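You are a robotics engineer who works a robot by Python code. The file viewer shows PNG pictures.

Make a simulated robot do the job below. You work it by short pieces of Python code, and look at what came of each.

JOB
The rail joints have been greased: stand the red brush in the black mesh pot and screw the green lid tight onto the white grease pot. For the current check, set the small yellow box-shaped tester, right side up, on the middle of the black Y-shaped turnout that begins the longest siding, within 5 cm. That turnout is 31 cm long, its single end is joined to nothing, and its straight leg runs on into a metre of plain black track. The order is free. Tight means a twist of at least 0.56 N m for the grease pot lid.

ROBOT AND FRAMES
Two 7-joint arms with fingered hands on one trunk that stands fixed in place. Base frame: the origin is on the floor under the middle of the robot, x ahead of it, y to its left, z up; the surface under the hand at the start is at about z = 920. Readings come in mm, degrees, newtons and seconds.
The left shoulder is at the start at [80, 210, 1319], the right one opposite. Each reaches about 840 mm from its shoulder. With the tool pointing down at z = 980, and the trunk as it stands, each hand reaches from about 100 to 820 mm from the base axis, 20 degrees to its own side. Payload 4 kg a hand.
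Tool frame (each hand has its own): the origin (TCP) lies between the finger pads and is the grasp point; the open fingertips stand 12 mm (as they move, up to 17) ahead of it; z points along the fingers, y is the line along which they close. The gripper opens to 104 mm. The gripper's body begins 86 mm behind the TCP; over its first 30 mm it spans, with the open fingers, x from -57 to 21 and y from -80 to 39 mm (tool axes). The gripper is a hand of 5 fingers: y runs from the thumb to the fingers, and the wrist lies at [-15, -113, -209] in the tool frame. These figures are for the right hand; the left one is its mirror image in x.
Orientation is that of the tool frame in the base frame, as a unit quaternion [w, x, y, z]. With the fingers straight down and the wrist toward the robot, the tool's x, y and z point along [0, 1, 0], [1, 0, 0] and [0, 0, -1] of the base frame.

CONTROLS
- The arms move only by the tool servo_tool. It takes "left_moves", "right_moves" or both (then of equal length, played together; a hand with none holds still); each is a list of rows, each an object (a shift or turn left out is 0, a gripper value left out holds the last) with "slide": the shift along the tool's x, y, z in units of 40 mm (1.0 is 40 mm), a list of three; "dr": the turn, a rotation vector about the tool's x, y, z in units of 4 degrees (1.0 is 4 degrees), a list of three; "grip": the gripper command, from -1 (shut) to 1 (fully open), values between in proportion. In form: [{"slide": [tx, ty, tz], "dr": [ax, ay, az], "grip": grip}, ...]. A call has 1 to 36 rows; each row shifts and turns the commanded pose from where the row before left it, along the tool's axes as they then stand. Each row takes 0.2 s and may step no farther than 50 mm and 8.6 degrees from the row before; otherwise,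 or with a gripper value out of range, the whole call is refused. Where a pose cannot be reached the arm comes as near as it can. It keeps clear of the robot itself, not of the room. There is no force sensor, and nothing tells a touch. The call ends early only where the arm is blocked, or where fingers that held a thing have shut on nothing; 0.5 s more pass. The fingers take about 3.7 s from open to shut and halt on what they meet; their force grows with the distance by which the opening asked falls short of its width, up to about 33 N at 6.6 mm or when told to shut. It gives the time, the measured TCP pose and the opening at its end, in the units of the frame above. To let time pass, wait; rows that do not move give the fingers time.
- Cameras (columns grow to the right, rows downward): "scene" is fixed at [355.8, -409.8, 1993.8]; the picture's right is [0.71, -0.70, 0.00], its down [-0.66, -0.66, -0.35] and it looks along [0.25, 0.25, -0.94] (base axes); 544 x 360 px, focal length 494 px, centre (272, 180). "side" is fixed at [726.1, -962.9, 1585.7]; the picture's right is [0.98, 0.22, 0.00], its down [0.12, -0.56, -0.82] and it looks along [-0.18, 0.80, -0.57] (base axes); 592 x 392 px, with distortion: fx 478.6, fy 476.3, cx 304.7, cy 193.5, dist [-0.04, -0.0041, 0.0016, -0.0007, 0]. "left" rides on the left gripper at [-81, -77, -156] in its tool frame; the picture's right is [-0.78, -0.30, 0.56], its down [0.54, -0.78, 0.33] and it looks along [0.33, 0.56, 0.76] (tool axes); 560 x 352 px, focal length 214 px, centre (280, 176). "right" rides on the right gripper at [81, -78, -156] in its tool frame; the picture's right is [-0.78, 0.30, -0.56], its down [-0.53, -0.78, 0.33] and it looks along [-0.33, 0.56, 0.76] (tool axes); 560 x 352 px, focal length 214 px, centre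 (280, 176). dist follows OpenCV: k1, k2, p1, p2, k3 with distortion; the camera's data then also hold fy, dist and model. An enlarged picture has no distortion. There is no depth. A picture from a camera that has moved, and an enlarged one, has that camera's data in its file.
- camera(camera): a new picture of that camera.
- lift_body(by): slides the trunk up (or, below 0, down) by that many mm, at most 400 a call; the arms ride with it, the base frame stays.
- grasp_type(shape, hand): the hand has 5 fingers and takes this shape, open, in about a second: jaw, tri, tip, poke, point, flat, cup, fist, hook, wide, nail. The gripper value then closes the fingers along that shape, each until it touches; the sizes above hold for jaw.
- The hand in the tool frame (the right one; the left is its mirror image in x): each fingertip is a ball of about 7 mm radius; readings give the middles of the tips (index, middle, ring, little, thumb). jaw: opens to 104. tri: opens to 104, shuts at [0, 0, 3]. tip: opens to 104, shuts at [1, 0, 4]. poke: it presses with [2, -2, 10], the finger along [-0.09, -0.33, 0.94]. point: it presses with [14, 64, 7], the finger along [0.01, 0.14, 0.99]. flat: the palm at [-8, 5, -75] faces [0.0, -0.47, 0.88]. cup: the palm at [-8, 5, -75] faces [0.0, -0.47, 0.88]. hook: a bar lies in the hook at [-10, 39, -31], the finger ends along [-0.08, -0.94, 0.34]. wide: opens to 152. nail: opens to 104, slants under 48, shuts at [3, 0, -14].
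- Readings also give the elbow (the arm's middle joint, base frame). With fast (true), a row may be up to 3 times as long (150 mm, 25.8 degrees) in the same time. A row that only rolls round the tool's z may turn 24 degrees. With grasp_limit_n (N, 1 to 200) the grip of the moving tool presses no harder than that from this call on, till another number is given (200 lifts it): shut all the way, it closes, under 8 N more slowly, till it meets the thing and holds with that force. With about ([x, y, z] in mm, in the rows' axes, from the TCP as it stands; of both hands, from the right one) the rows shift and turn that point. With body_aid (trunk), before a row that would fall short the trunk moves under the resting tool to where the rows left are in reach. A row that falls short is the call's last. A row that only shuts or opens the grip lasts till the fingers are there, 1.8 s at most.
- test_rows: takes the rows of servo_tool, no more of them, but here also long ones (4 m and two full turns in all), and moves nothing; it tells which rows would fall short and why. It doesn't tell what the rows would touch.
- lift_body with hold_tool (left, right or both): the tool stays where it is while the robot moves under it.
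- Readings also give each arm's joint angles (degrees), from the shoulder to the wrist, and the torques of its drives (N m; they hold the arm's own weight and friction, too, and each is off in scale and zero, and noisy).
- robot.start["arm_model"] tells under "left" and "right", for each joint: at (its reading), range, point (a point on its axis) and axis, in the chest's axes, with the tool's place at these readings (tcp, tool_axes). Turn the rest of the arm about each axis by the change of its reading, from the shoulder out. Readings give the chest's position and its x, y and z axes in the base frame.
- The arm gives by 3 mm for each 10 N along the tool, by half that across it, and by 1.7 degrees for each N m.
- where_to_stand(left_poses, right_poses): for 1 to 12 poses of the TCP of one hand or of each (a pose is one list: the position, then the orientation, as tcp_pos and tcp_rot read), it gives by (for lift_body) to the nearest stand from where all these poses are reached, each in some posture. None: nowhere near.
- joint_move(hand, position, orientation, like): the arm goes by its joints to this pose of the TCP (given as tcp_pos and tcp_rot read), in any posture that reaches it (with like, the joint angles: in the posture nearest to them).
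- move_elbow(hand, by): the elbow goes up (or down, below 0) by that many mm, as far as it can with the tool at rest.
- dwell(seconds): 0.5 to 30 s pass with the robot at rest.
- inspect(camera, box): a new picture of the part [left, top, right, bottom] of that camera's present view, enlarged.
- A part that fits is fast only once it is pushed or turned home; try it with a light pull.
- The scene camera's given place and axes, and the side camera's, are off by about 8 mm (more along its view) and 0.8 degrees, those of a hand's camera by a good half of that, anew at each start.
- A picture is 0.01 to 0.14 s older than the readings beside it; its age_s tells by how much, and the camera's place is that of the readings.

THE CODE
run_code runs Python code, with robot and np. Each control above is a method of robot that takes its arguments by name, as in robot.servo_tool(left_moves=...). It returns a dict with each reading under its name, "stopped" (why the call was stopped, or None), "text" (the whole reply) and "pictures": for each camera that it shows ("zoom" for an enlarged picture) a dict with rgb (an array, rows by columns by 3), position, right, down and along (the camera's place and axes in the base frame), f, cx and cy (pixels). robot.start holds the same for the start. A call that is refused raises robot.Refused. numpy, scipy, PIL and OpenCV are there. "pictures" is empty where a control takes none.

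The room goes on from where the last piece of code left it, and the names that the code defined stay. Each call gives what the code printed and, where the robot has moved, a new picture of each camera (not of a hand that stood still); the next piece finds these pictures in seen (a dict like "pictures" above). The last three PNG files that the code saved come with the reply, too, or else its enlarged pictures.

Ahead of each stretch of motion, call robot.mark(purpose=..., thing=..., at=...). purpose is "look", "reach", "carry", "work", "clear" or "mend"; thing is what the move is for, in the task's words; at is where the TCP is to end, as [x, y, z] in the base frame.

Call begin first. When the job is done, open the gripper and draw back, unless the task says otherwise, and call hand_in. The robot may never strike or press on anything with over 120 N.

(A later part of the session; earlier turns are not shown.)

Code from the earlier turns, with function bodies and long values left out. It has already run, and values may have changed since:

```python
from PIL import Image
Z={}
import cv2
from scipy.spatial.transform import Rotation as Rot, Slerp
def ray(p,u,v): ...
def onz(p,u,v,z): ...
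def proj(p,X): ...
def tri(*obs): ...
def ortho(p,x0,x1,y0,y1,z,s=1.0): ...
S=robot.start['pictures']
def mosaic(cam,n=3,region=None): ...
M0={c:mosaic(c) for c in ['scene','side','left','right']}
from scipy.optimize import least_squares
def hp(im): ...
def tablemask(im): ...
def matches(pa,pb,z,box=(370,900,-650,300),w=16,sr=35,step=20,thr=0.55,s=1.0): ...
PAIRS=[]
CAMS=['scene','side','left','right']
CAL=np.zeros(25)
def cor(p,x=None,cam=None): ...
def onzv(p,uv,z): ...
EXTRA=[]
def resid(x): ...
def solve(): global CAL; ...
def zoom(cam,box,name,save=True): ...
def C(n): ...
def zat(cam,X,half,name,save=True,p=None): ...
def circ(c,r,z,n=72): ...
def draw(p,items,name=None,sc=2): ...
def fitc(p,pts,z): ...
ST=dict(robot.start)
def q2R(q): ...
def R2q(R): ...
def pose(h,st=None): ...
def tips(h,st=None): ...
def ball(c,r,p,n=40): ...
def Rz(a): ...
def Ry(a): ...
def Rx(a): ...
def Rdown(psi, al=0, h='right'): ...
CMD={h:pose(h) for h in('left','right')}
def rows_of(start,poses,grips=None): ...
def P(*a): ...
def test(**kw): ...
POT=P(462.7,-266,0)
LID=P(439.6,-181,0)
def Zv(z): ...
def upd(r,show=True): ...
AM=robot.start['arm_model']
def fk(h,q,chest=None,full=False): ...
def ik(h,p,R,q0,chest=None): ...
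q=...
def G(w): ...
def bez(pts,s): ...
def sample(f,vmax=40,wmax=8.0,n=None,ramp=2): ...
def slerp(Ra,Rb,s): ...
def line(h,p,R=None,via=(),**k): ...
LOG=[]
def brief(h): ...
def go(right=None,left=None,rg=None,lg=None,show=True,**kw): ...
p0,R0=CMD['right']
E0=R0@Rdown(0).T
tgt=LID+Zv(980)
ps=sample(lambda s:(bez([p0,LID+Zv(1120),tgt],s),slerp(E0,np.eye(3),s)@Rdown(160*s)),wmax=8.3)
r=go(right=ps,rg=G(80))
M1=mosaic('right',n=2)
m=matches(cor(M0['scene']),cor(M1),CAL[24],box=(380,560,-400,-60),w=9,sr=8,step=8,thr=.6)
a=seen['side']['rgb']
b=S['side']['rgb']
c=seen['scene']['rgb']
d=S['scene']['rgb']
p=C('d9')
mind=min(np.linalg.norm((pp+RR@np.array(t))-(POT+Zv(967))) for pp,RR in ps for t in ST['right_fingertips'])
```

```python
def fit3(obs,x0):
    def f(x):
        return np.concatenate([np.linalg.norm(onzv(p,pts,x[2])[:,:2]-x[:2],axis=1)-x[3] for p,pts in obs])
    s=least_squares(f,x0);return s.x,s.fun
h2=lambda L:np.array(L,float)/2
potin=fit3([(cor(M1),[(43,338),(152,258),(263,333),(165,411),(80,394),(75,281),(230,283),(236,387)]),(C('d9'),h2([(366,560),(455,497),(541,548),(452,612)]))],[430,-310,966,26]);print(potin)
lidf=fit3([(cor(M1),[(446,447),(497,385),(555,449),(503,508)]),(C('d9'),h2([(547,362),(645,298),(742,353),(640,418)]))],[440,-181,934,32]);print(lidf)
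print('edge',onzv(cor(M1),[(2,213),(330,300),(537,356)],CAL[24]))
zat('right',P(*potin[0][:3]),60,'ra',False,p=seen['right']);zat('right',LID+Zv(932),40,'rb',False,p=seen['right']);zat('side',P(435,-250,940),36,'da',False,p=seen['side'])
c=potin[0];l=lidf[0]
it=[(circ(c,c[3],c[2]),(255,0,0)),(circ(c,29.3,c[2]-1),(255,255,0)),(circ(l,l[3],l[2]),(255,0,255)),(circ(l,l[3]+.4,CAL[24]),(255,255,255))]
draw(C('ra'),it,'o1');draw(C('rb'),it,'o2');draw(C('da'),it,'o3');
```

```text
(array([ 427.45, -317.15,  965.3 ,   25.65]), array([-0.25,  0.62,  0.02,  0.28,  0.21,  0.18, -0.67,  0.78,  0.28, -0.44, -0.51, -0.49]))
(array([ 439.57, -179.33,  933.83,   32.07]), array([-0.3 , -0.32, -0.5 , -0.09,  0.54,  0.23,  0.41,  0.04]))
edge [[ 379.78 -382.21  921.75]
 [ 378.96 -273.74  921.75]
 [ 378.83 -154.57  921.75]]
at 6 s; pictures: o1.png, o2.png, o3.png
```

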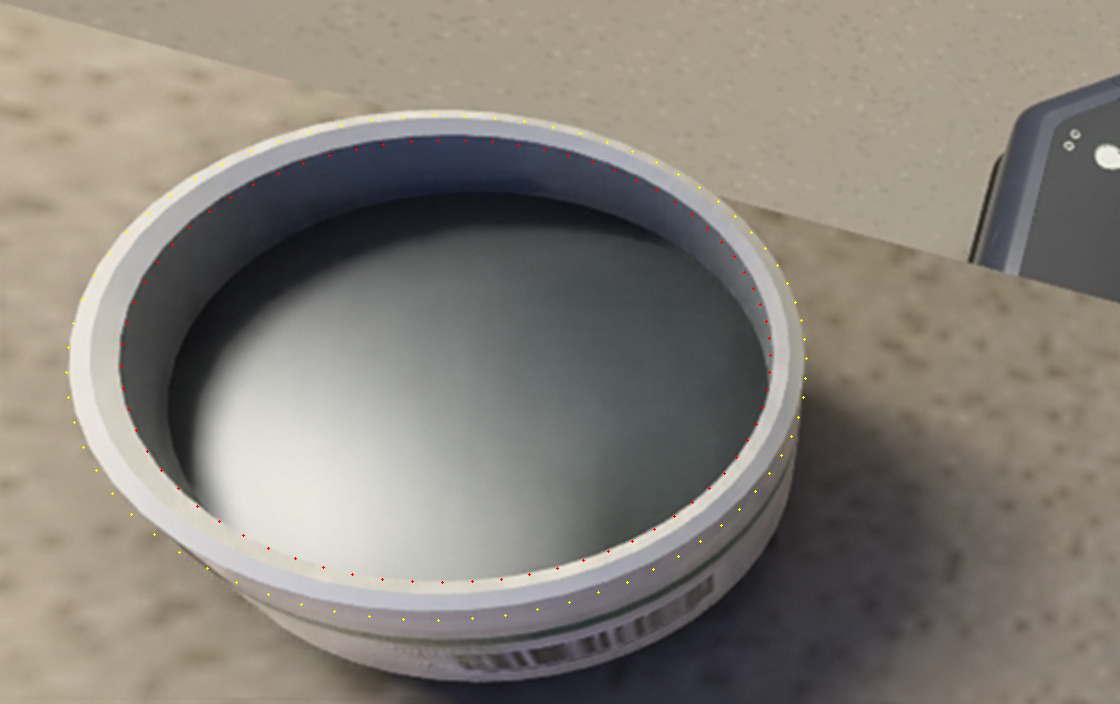

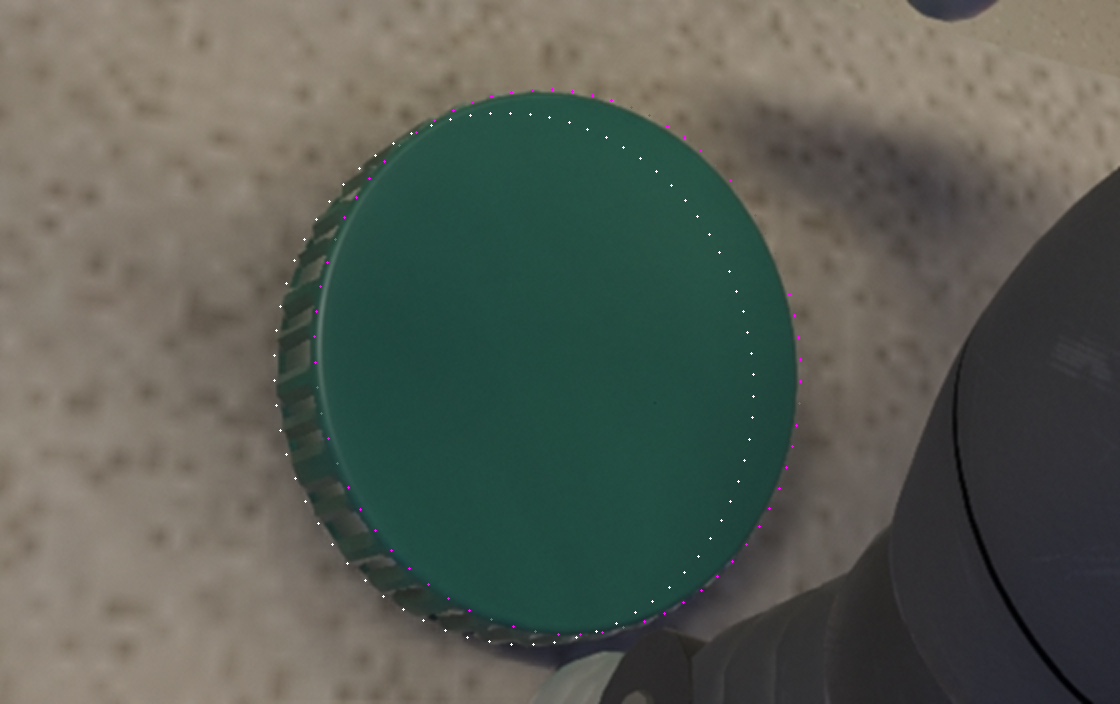

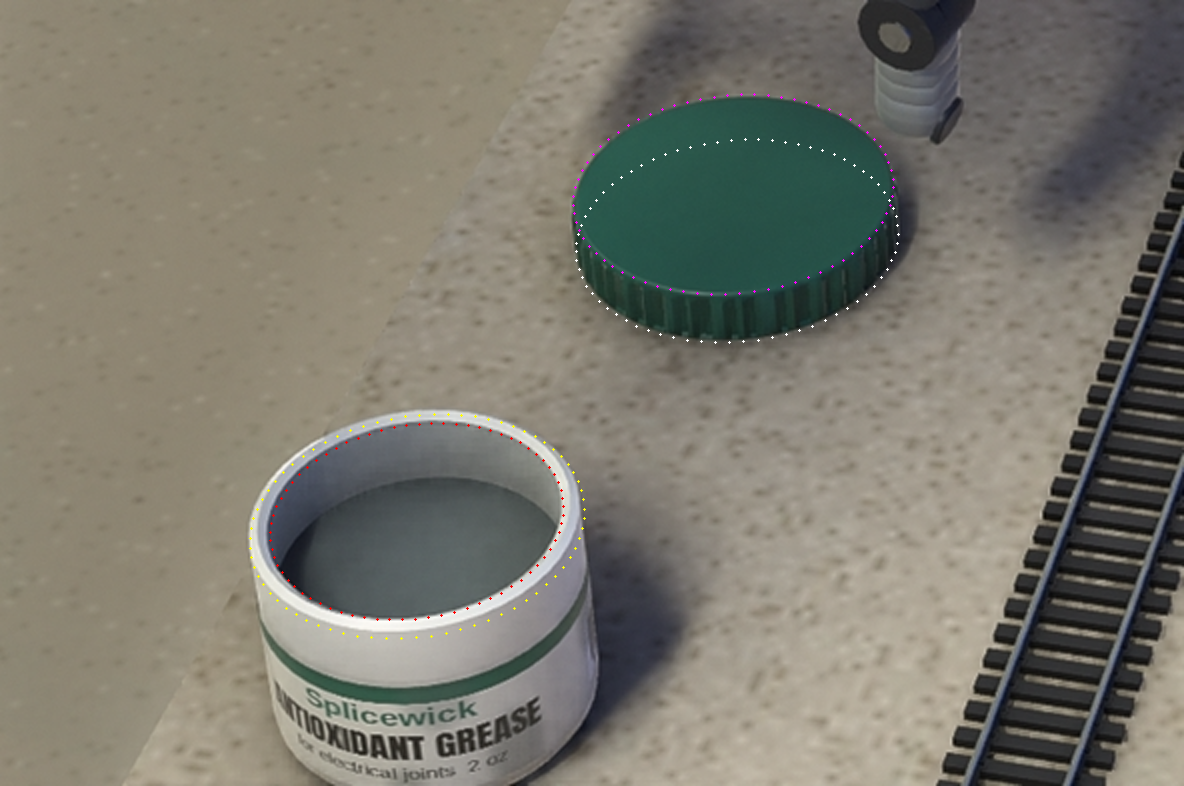

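```python
POT0=POT.copy();POT=P(427.2,-317.1,0);LID=P(439.6,-179.4,0)
go(right=line('right',LID+Zv(933.8),Rdown(160)@Rx(-0.6),vmax=18))
M2=mosaic('right',n=2)
def addpair(Ma,Mb,box,**k):
    m=matches(cor(Ma),cor(Mb),CAL[24],box=box,w=9,sr=8,step=8,thr=.6,**k)
    print('matches',None if m is None else len(m[0]))
    if m is not None: PAIRS.append((Ma,Mb,m[0],m[1]))
addpair(M0['right'],M2,(380,560,-400,-60));addpair(M1,M2,(380,560,-400,-60))
solve()
zat('side',LID+Zv(945),33,'da',False,p=seen['side']);p=C('da');draw(p,[(ball(c,7,p),(255,0,0)) for c in tips('right')],'o2',2)
zat('right',LID+Zv(932),75,'rb',False,p=robot.camera(camera='right')['pictures']['right']);p=C('rb');draw(p,[(ball(c,7,p),(255,0,0)) for c in tips('right')],'o3',2);
```

```text
right t 7.7 p [ 441.2 -178.   932.7] dp [ 1.6  1.4 -1.1] drot [-0.21 -0.15 -0.04] w 80.4 
   q [30.9, 66.4, -90.1, 59.4, 97.9, -102.3, -129.2] tau [0.33, 12.53, 4.57, 3.22, 0.43, -0.66, -0.06] elbow [306.2, -365.7, 1197.4] chest 1318.1 
   tips [[8.6, 47.3, 4.7], [-8.6, 47.0, 3.4], [-25.0, -6.7, -54.8], [-36.1, -8.6, -61.6], [-0.3, -47.6, 2.8]]
matches 43
matches 111
[[15.11  2.17 -4.13  0.37  0.08  0.83]
 [ 4.48  3.4  10.94  0.23  0.22  0.06]
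 [-2.78  3.14 10.18 -0.4  -0.04  0.89]
 [ 1.85  3.47  5.35 -0.22 -0.4   0.03]]
912.5650270485518
sd
[[1.34 1.3  1.89 0.06 0.09 0.14]
 [1.88 1.69 1.32 0.02 0.12 0.09]
 [1.19 1.03 1.57 0.11 0.08 0.12]
 [1.14 0.72 1.51 0.09 0.06 0.12]]
1.989768892931551
scene side 216 [-0.01  0.08] [0.13 0.29]
scene left 189 [0.04 0.05] [0.28 0.16]
scene right 182 [0. 0.] [0.19 0.26]
left right 147 [0.04 0.05] [0.24 0.18]
side right 166 [-0.01  0.08] [0.21 0.33]
right right 60 [ 0.21 -0.5 ] [0.56 0.39]
scene right 67 [-0.03 -0.13] [0.58 0.43]
right right 43 [-0.18  0.63] [0.24 0.32]
right right 111 [-0.36  0.92] [0.39 0.25]
at 8 s; pictures: scene, right, side, o2.png, o3.png
```

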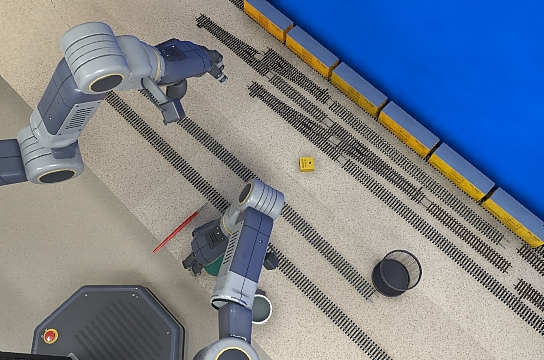

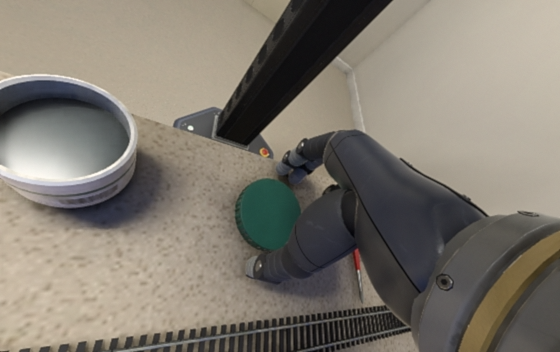

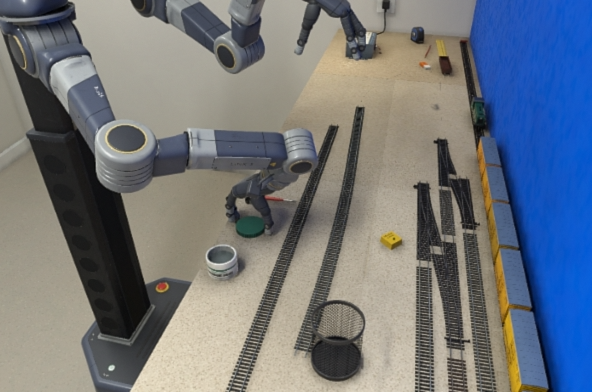

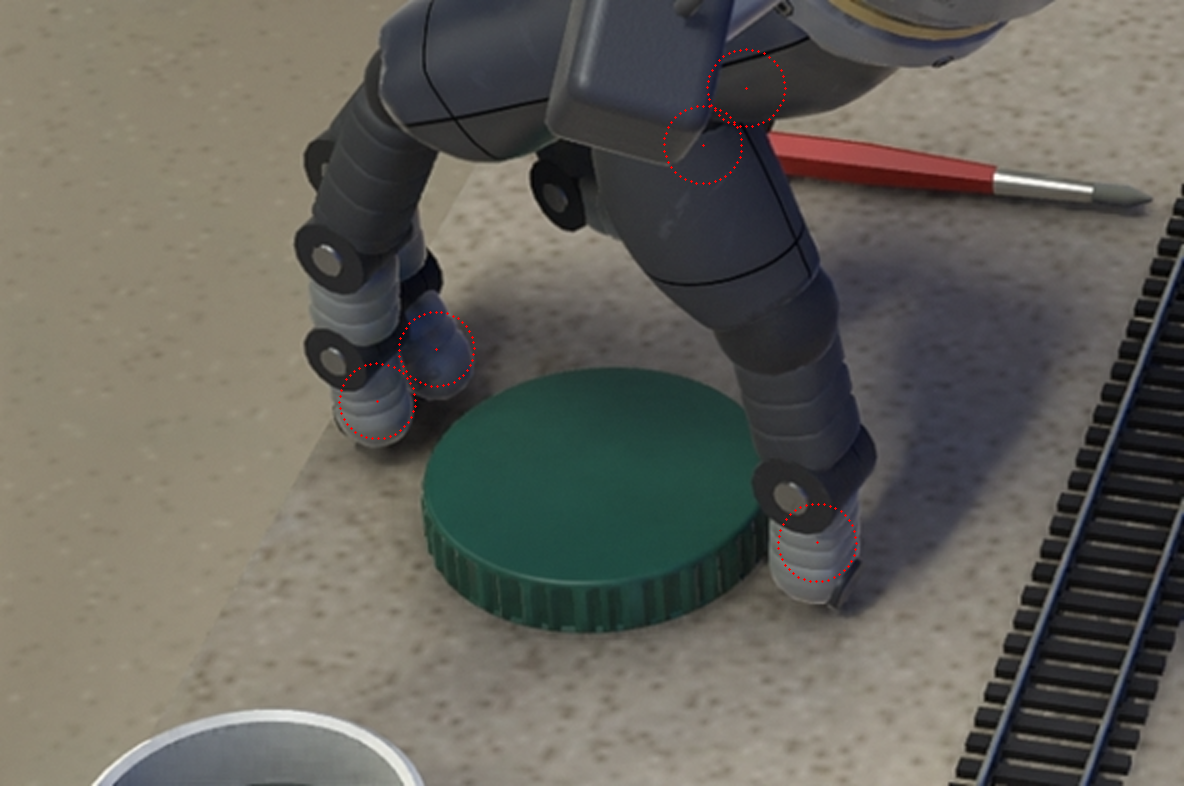

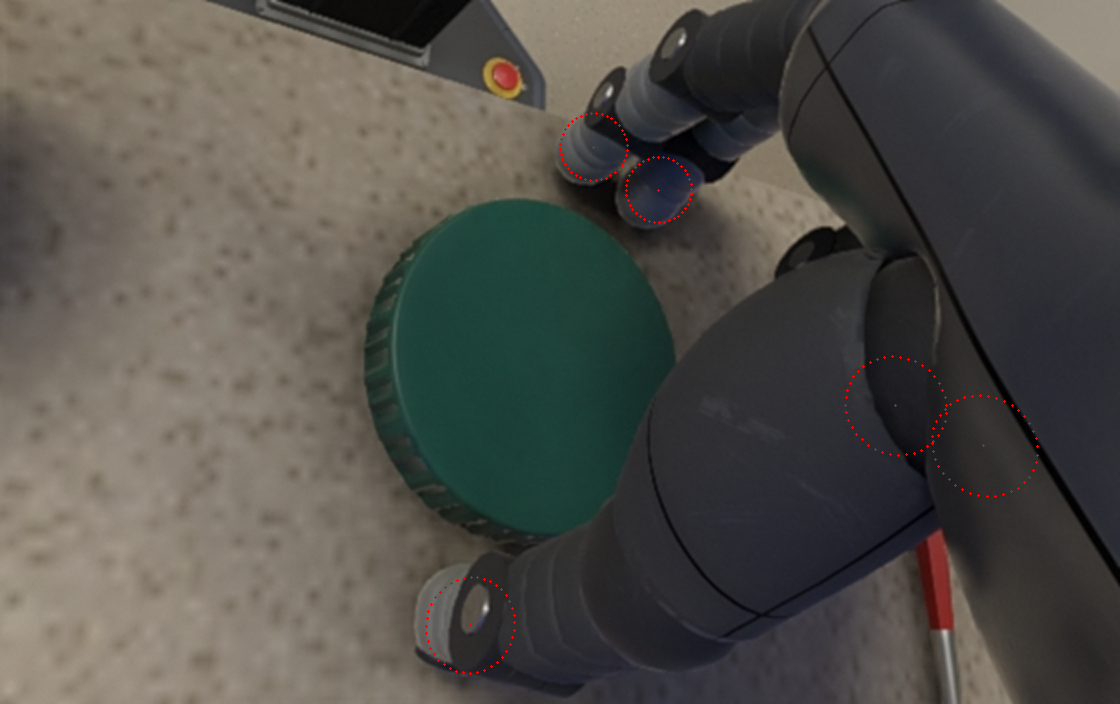

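```python
SHOTS=[]
def reg(M):
    M['shot']=len(SHOTS);SHOTS.append(M)
for M in (M0['left'],M0['right'],M1,M2): reg(M)
def cor(p,x=None,cam=None):
    x=CAL if x is None else x
    i=CAMS.index(cam or p['cam']);d=x[6*i:6*i+6]
    if 'shot' in p and len(x)>=31+6*p['shot']: d=d+x[25+6*p['shot']:31+6*p['shot']]
    R=np.stack([p['right'],p['down'],p['along']],1)
    R2=R@Rot.from_rotvec(np.radians(d[3:])).as_matrix()
    q=dict(p);q.update(position=p['position']+R@d[:3],right=R2[:,0],down=R2[:,1],along=R2[:,2]);return q
PTS=[]
T=tips('right')
PTS+=[(Z['rb'],589/2,150/2,T[0],1.0),(Z['rb'],654/2,192/2,T[1],1.0),(Z['rb'],459/2,614/2,T[4],1.0)]
PTS+=[(Z['da'],374/2,409/2,T[0],1.5),(Z['da'],440/2,363/2,T[1],1.5),(Z['da'],811/2,562/2,T[4],1.5)]
T=tips('left',robot.start);PTS+=[(Z['d7'],292/2,509/2,T[4],1.5),(Z['d7'],850/2,563/2,T[0],1.5)]
T=tips('right',robot.start);PTS+=[(Z['d6'],558/2,612/2,T[4],1.5)]
def fpts(x):
    r=[]
    for p,u,v,X,s in PTS:
        o,d=ray(cor(p,x),u,v);r.append(np.cross(d,X-o)/s)
    return np.concatenate(r)
EXTRA[:]=[fpts,lambda x:x[25:]/np.tile([.7,.7,.7,.12,.12,.12],(len(x)-25)//6)]
def solve(v=False):
    global CAL
    x=np.r_[CAL,np.zeros(25+6*len(SHOTS)-len(CAL))]
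    s=least_squares(resid,x);CAL=s.x
    sd=np.sqrt(np.diag(np.linalg.inv(s.jac.T@s.jac)))
    print(CAL[:24].reshape(4,6),'table',CAL[24].round(2),'+-',sd[24].round(2));
    if v: print(CAL[25:].reshape(-1,6),fpts(CAL).reshape(-1,3))
solve(True)
print(fit3([(cor(M1),[(446,447),(497,385),(555,449),(503,508)]),(C('d9'),h2([(547,362),(645,298),(742,353),(640,418)]))],[440,-181,934,32])[0])
print(fit3([(cor(M1),[(43,338),(152,258),(263,333),(165,411),(80,394),(75,281),(230,283),(236,387)]),(C('d9'),h2([(366,560),(455,497),(541,548),(452,612)]))],[430,-310,966,26])[0])
print(tips('right'))
```

```text
[[ 4.84  1.71 -7.18  0.42  0.68  0.48]
 [ 8.82 -4.96  6.32 -0.02 -0.   -0.04]
 [-2.19  3.28  5.97 -0.14 -0.22  0.41]
 [ 1.46  3.09  0.5  -0.05  0.08 -0.03]] table 918.79 +- 0.89
[[-0.15  0.22  0.18 -0.03 -0.04  0.08]
 [ 0.21 -0.15 -0.05  0.09  0.02 -0.03]
 [-0.95 -0.    0.62 -0.04 -0.06  0.02]
 [ 0.69 -0.5  -0.56  0.03  0.06  0.03]] [[-0.34 -0.6  -0.21]
 [-0.67 -0.64 -0.12]
 [ 1.43 -0.45 -0.27]
 [-0.97 -0.85 -0.51]
 [-0.41 -0.08  0.11]
 [ 0.17 -0.41 -0.53]
 [ 0.5   0.42  0.9 ]
 [ 0.1   0.28  0.78]
 [ 0.91  0.61 -0.02]]
[ 439.91 -179.16  930.95   32.21]
[ 427.6  -317.56  962.49   25.79]
[[ 393.78 -169.87  928.34]
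 [ 399.97 -153.81  929.59]
 [ 456.46 -156.8   987.39]
 [ 462.1  -147.02  994.15]
 [ 486.   -194.03  929.58]]
at 8 s; pictures: none, as the robot has not moved
```

```python
p,R=CMD['right'];p=p+P(-1.2,-1.0,-2.2)
go(right=[(p,R),(p,R)],rg=[G(72),-1])
def look(cam,X,half,name,items=(),h='right',sc=2):
    zat(cam,X,half,name,False);p=C(name)
    it=list(items)
    for hh in ([h] if isinstance(h,str) else h): it+=[(ball(c,7,p,20),(255,0,0)) for c in tips(hh)]
    draw(p,it,name,sc);return p
look('side',LID+Zv(940),33,'o2');look('right',LID+Zv(930),70,'o3');
```

```text
right t 9.8 p [ 438.6 -180.3  931.1] dp [ 0.2  0.1 -0.5] drot [-0.21 -0.15 -0.04] w 48.6 
   q [31.3, 66.1, -90.2, 59.7, 97.7, -102.2, -129.3] tau [0.29, 10.99, 4.43, 2.65, 0.49, -0.71, -0.04] elbow [305.3, -371.1, 1197.0] chest 1318.1 
   tips [[9.6, 34.8, 4.0], [-10.4, 34.6, 3.9], [-24.9, -6.6, -61.5], [-36.5, -7.6, -66.4], [0.2, -35.0, 2.6]]
at 10 s; pictures: scene, right, side, o2.png, o3.png
```

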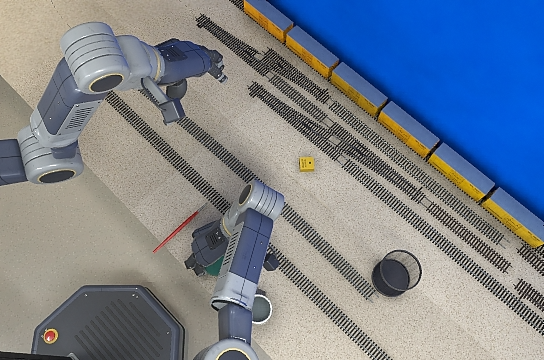

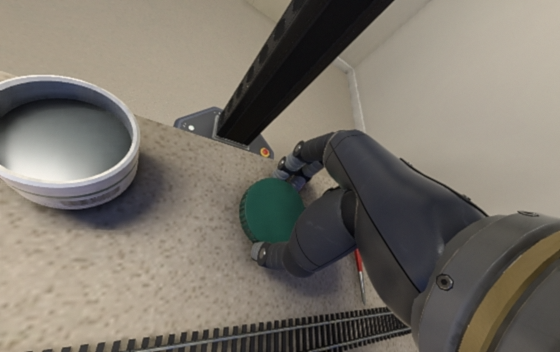

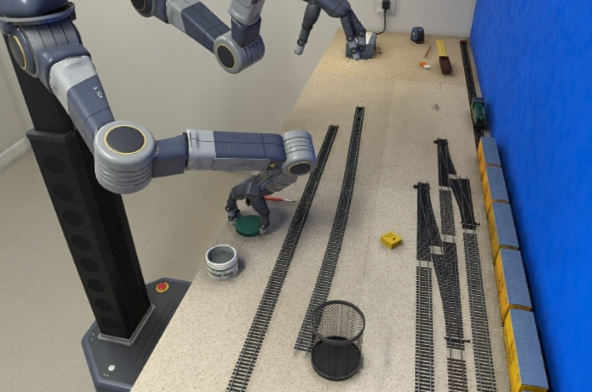

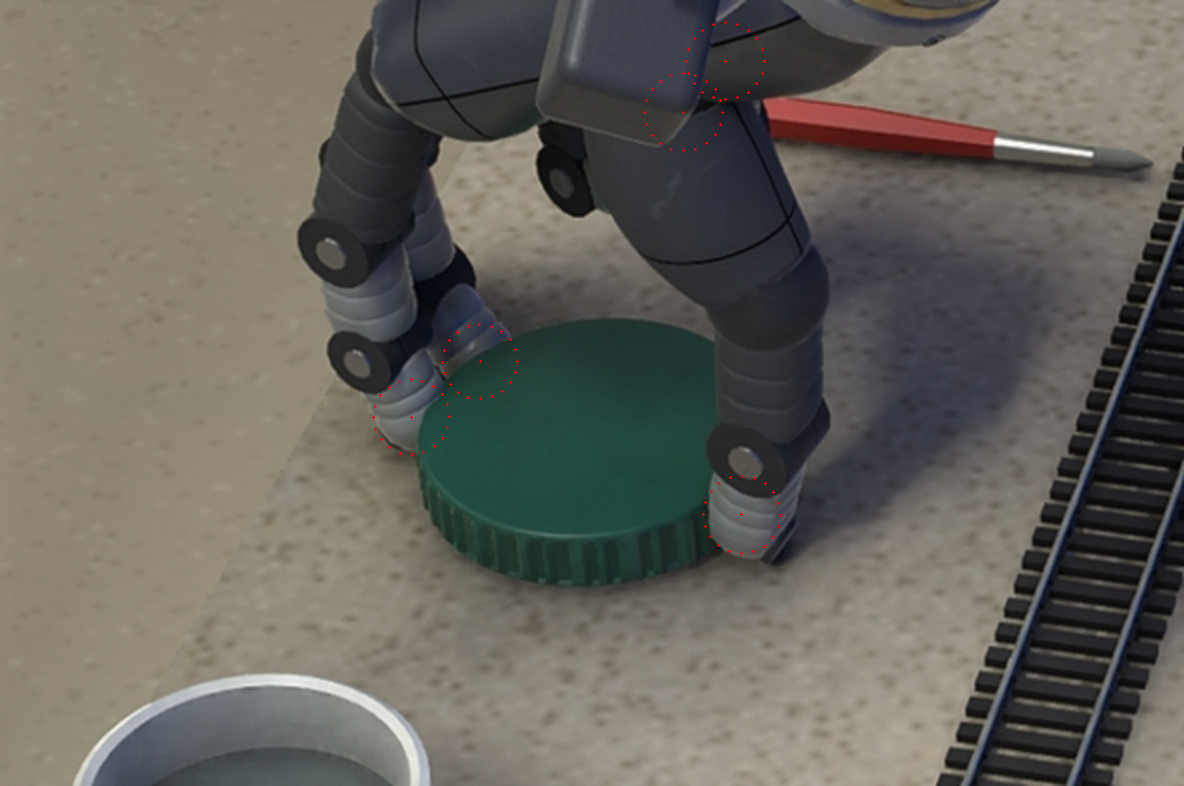

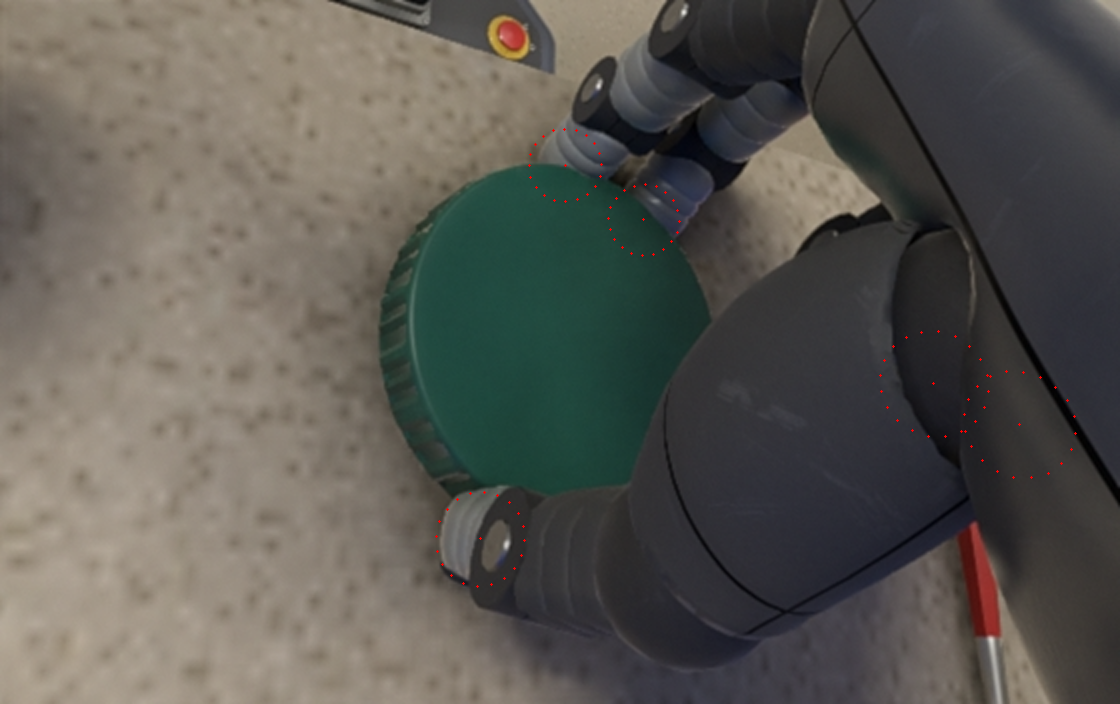

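```python
ZT=919.5
lt=fitc(C('o3'),h2([(411,320),(425,245),(470,186),(548,164),(640,192),(690,252),(711,318),(430,410),(482,484)]),ZT+12)
print(lt)
pp,RR=pose('right');LIDT=RR.T@(P(*lt[0][:2],ZT+12)-pp);LIDN=RR.T@P(0,0,1);print(LIDT,LIDN)
ref_lid=Z['o3']
robot.mark(purpose='carry',thing='green lid',at=[427,-317,968])
p0,R0=CMD['right'];tgt=POT+Zv(982)
ps=sample(lambda s:(bez([p0,p0+Zv(70),p0+P(0,-20,75),tgt+Zv(25),tgt],s),Rz(25*s)@R0),vmax=25)
print(np.array([p for p,R in ps]))
go(right=ps)
pp,RR=pose('right');lc=pp+RR@LIDT
it=[(circ(POT,29.3,962),(255,255,0)),(circ(POT,29.3,ZT+3),(255,255,0)),(circ(lc,32.1,lc[2]),(255,0,255))]
look('side',POT+Zv(960),36,'o2',it);look('right',lc,70,'o3',it);
```

```text
(array([ 436.34, -176.44,   32.55]), array([ 0.04,  0.06, -0.08, -0.76,  0.84,  0.54, -0.82,  0.08,  0.1 ]))
[-2.85  3.45 -0.38] [ 0.    0.01 -1.  ]
[[ 438.4  -180.51  939.47]
 [ 438.36 -181.76  955.15]
 [ 437.98 -189.21  977.37]
 [ 436.76 -206.87  992.5 ]
 [ 435.   -229.41  999.04]
 [ 433.03 -252.85 1000.87]
 [ 430.96 -276.32  999.71]
 [ 428.86 -299.41  995.37]
 [ 427.54 -313.49  988.7 ]
 [ 427.2  -317.1   982.  ]]
right t 12.3 p [ 427.3 -315.9  980.3] dp [ 0.1  1.2 -1.7] drot [-0.13 -0.12 -0.06] w 47.9 
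   q [42.7, 82.1, -106.1, 66.2, 101.4, -107.4, -160.3] tau [0.6, 13.37, 4.47, 0.61, 0.14, -0.83, -0.04] elbow [287.5, -427.7, 1282.6] chest 1318.2 
   tips [[8.9, 35.6, 4.9], [-8.9, 35.0, 3.7], [-24.8, -4.8, -65.4], [-36.2, -6.2, -70.9], [0.2, -35.0, 2.6]]
at 12 s; pictures: scene, right, side, o2.png, o3.png
```

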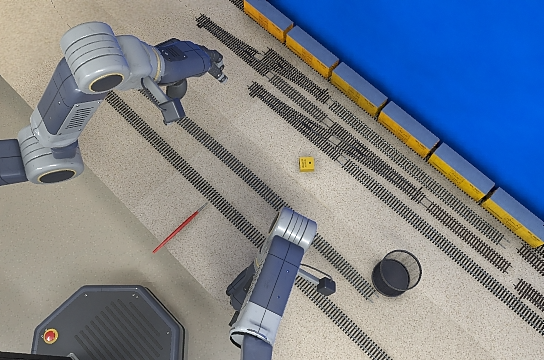

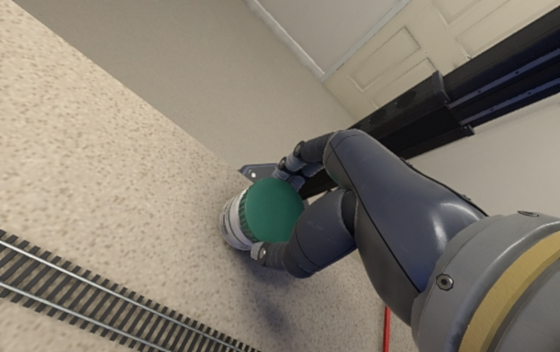

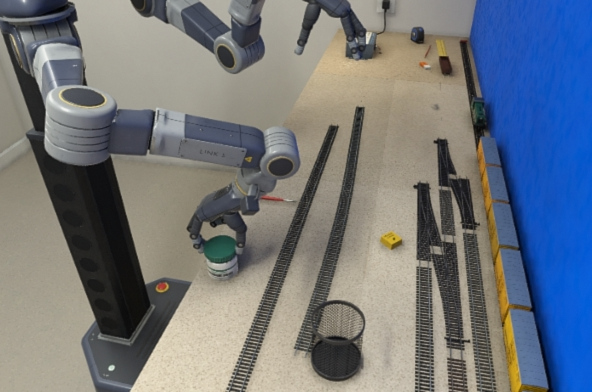

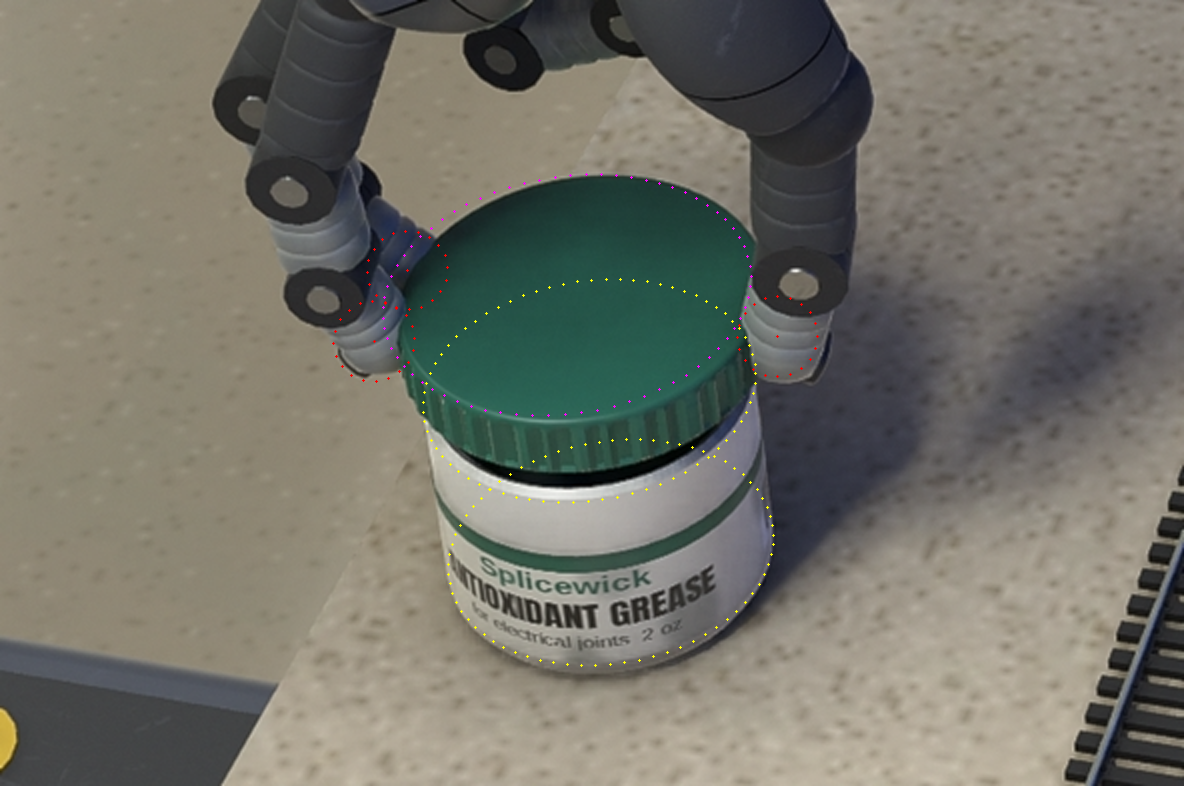

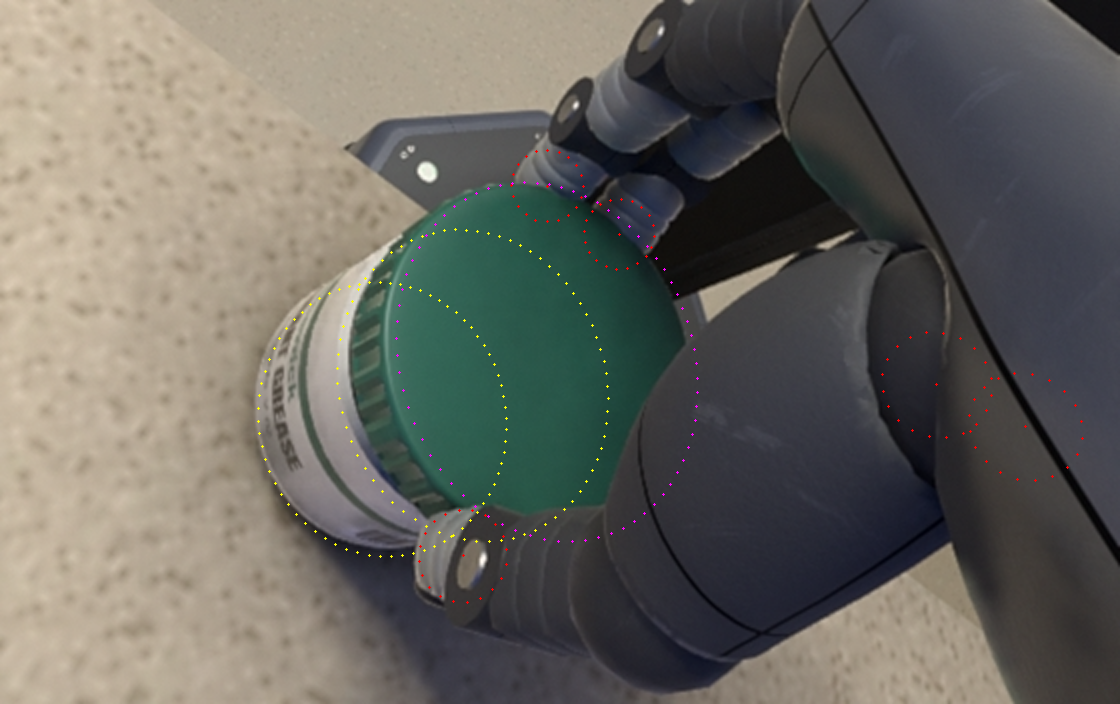

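```python
def fitlid(obs,x0,r=32.0,fixtilt=False):
    def f(x):
        n=Rot.from_rotvec(np.radians([x[3],x[4],0])).apply([0,0,1]);out=[]
        for p,pts,dz,dr in obs:
            c=x[:3]+n*dz
            for u,v in pts:
                o,d=ray(p,u,v);X=o+d*((c-o)@n)/(d@n);out.append(np.linalg.norm(X-c)-x[5]-dr)
        return np.r_[out,(x[5]-r)*0.5,x[3:5]*(10 if fixtilt else 0.02)]
    s=least_squares(f,np.r_[x0,0,0,r]);return s.x,s.fun.std()
ps_,pr_=C('o2'),C('o3')
o=[(ps_,h2([(410,280),(440,232),(500,194),(560,177),(620,175),(680,187),(730,214),(752,240),(402,335),(420,372),(460,402),(510,418),(560,423),(620,417),(680,394),(720,365),(745,335)]),0,0),
(pr_,h2([(440,208),(410,245),(392,290),(384,340),(388,390),(408,445),(440,490),(480,186),(520,183),(570,196),(620,229),(660,277),(684,335)]),0,0)]
x,e=fitlid(o,lc);print(x,e,'in tool',RR.T@(x[:3]-pp));print(fitlid(o,lc,fixtilt=True))
# pot: lower edge of the green band in both views, and rim
o2=[(ps_,h2([(440,515),(480,553),(530,569),(580,572),(640,565),(700,540),(745,503),(762,470)]),0,0),(pr_,h2([(335,280),(312,322),(299,370),(303,425),(325,475),(360,513),(400,535)]),0,0)]
print('pot band',fitlid(o2,POT+Zv(945),r=29.2,fixtilt=True))
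print('pot rim',fit3([(cor(M1),[(43,338),(152,258),(263,333),(165,411),(80,394),(75,281),(230,283),(236,387)]),(C('d9'),h2([(366,560),(455,497),(541,548),(452,612)]))],[430,-310,966,26])[0])
```

```text
[ 426.98 -315.95  982.85    1.81    0.82   31.65] 0.4373899252796813 in tool [ 0.03  0.34 -2.55]
(array([ 426.71, -315.13,  982.11,    0.02,    0.01,   32.37]), np.float64(0.5511498225765638))
pot band (array([ 426.96, -318.1 ,  946.08,   -0.  ,    0.  ,   29.58]), np.float64(0.4628290020685586))
pot rim [ 427.6  -317.56  962.49   25.79]
at 12 s; pictures: none, as the robot has not moved
```

```python
LIDT=P(0,0.3,-2.2)
p0,R0=CMD['right'];R1=Rx(-0.9)@Rdown(185)
tau_free=np.array(ST['right_joint torques'])
p1=p0+P(0.4,-2.0,0)
go(right=[(p1+Zv(-2),R1),(p1+Zv(-5),R1),(p1+Zv(-8),R1),(p1+Zv(-11),R1),(p1+Zv(-13),R1)])
pp,RR=pose('right');lc=pp+RR@LIDT
it=[(circ(POT,29.3,ZT+3),(255,255,0)),(circ(lc,32.1,lc[2]),(255,0,255))]
look('side',POT+Zv(960),36,'o2',it);look('right',lc,70,'o3',it);
```

```text
right t 13.6 p [ 428.2 -319.1  969.9] dp [0.6 0.  0.9] drot [-0.17  0.36 -0.06] w 47.9 
   q [42.4, 80.9, -106.9, 65.4, 99.8, -106.4, -160.3] tau [0.27, 12.92, 4.73, 0.72, 0.13, -0.89, -0.04] elbow [285.3, -423.9, 1277.7] chest 1318.2 
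   tips [[8.9, 35.6, 4.9], [-8.9, 35.0, 3.7], [-24.8, -4.8, -65.4], [-36.2, -6.2, -70.9], [0.2, -35.0, 2.6]]
at 14 s; pictures: scene, right, side, o2.png, o3.png
```

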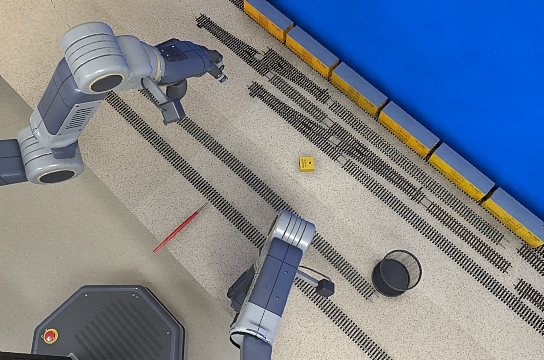

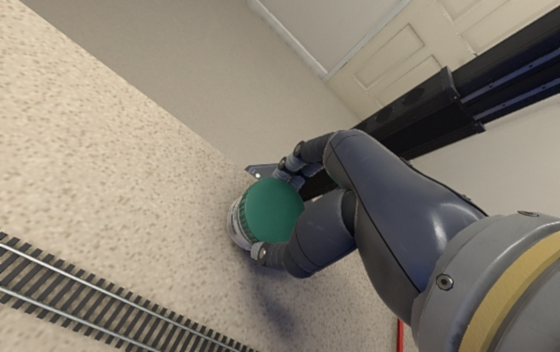

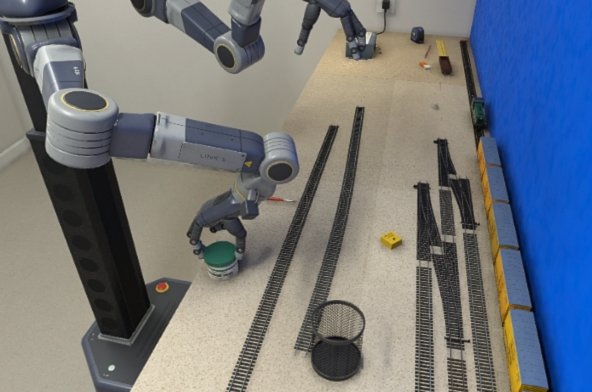

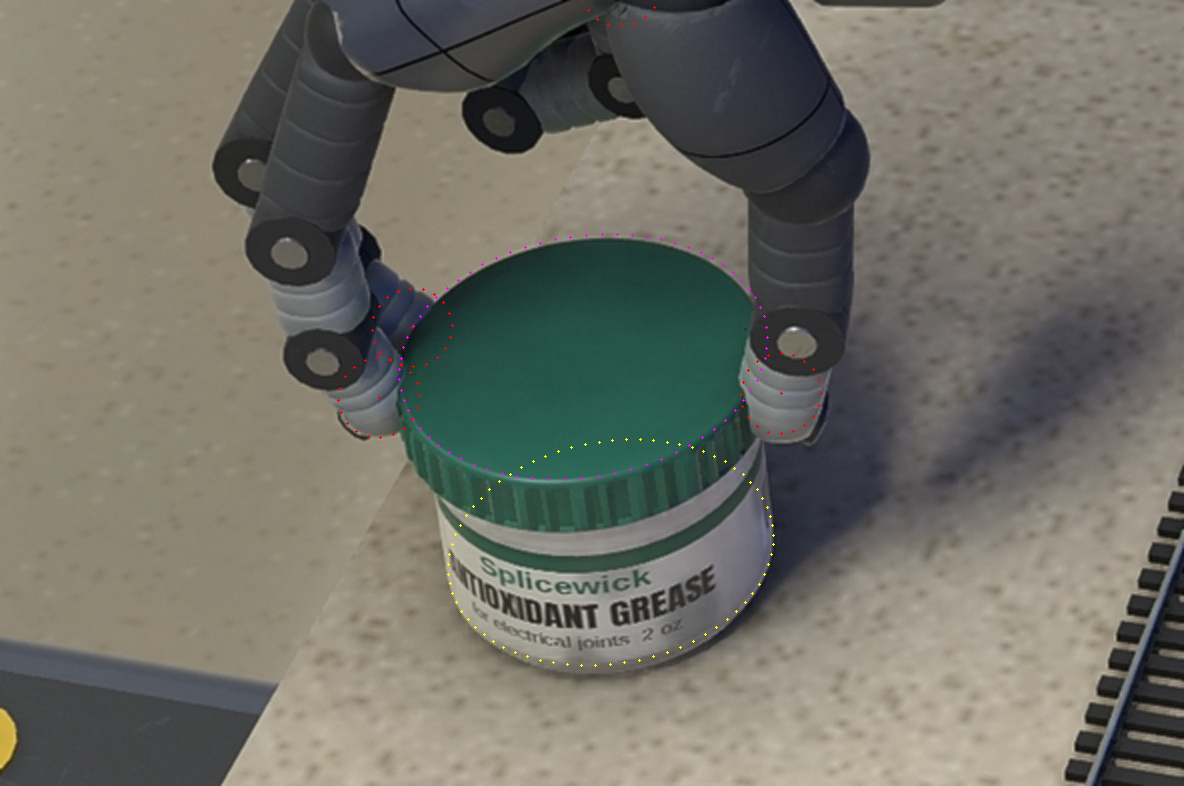

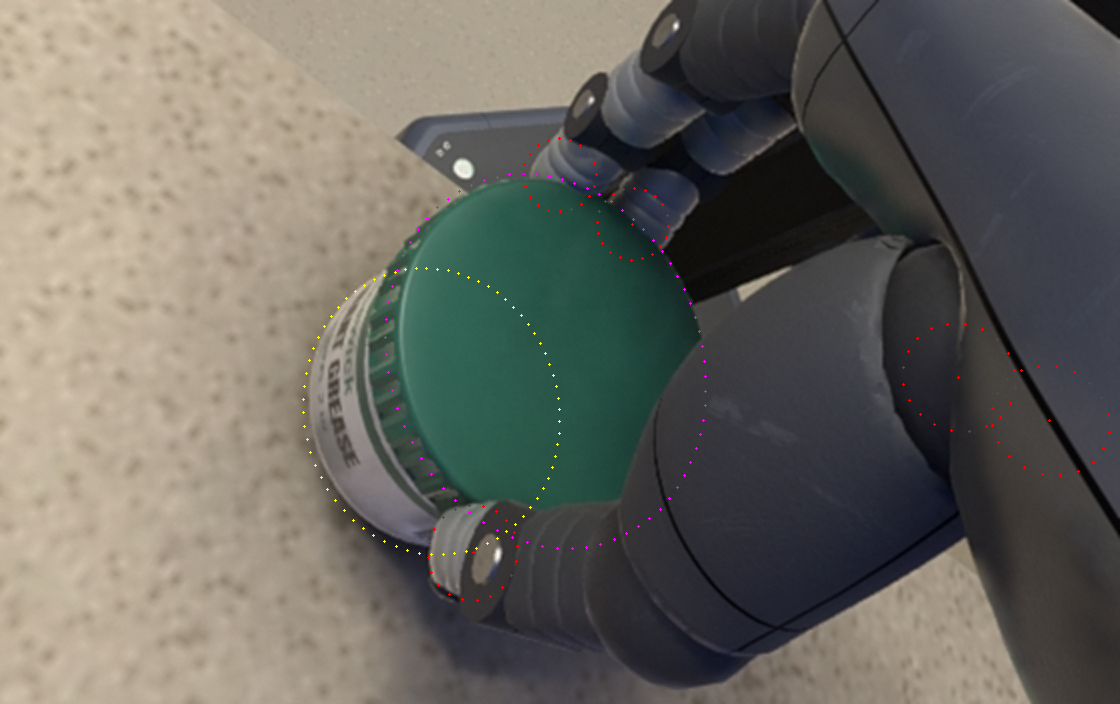

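```python
def jac(h,q=None):
    q=ST[h+'_joint angles'] if q is None else q
    p,R,pts,ax=fk(h,q,full=True)
    return np.hstack([np.cross(ax,(p-pts)/1000),ax])   # 7x6 = J^T
def wrench(h,tau0):
    w=1/np.array([.3,.6,.4,.4,.06,.06,.04]);J=jac(h)
    return np.linalg.lstsq(J*w[:,None],(np.array(ST[h+'_joint torques'])-tau0)*w,rcond=None)[0]
tau_free=np.array(ST['right_joint torques'])
p1,R1=CMD['right']
go(right=[(p1+P(0,0.3,-2.5),R1),(p1+P(0,0.5,-5),R1)])
print(wrench('right',tau_free))
pp,RR=pose('right');lc=pp+RR@LIDT
it=[(circ(POT,29.3,ZT+3),(255,255,0)),(circ(lc,32.1,lc[2]),(255,0,255))]
look('side',POT+Zv(960),36,'o2',it);
```

```text
right t 14.3 p [ 426.2 -317.2  966.9] dp [-1.4  1.4  2.9] drot [-0.26  0.44  0.02] w 47.5 
   q [42.1, 80.5, -107.0, 64.7, 99.5, -106.4, -160.6] tau [0.08, 10.5, 3.44, 0.32, 0.05, -0.35, -0.16] elbow [284.5, -422.6, 1275.7] chest 1318.4 
   tips [[9.2, 34.1, 4.6], [-8.9, 35.4, 3.0], [-24.8, -4.8, -65.4], [-36.2, -6.2, -70.9], [0.2, -35.0, 2.6]]
[ 2.26 -0.14 -7.71 -0.03  0.8  -0.02]
at 14 s; pictures: scene, side, o2.png
```

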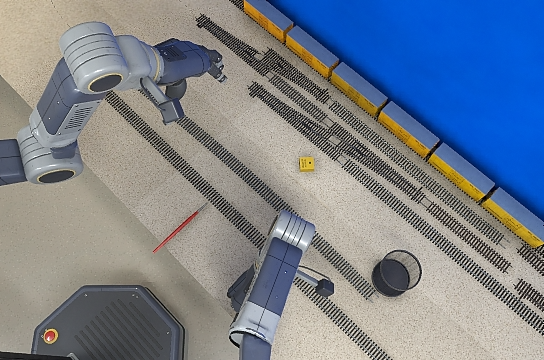

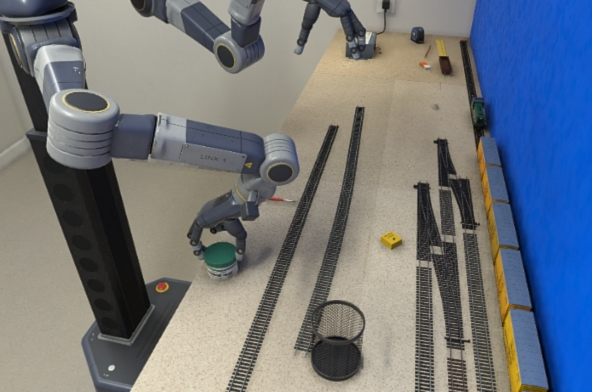

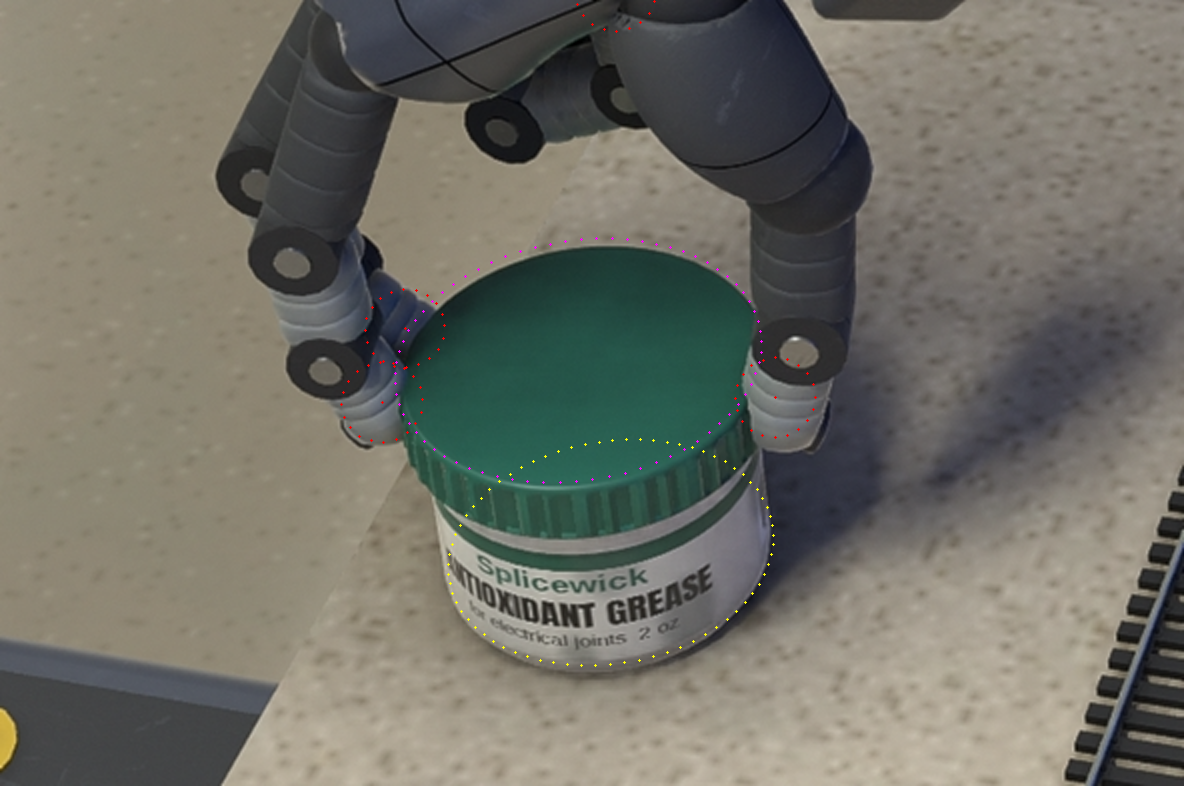

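```python
robot.mark(purpose='work',thing='green lid',at=[427,-318,964])
AX=P(427.0,-318.2,0);PSI=185.;ZC=CMD['right'][0][2]
def turn(steps,pitch=3.0,extra=0,**k):
    global PSI,ZC
    ps=[];psi,z=PSI,ZC-extra
    for d in steps:
        psi-=d;z-=pitch*d/360;ps.append((AX+Zv(z),Rdown(psi)))
    r=go(right=ps,**k);PSI,ZC=psi,z;return r
try: turn([8,14,14,14],extra=0.7)
except robot.Refused as e:
    print(e);turn([8.3]*6,extra=0.7)
def lookpot(name='o2'):
    return look('side',POT+Zv(960),36,name,[(circ(POT,29.3,ZT+3),(255,255,0))])
lookpot();
```

```text
right t 15.4 p [ 424.8 -318.2  967.1] dp [-2.2   0.    4.22] drot [-0.09  0.21  0.03] w 47.6 
   q [54.6, 76.6, -100.3, 63.2, 112.2, -97.0, -126.4] tau [-0.52, 10.38, 4.21, 1.73, 0.17, 0.19, -0.1] elbow [233.4, -461.2, 1253.9] chest 1318.1 
   tips [[9.2, 34.1, 4.6], [-8.1, 35.3, 3.5], [-25.1, -3.1, -66.0], [-36.2, -6.2, -70.9], [0.7, -35.5, 2.7]]
at 15 s; pictures: scene, right, side, o2.png
```

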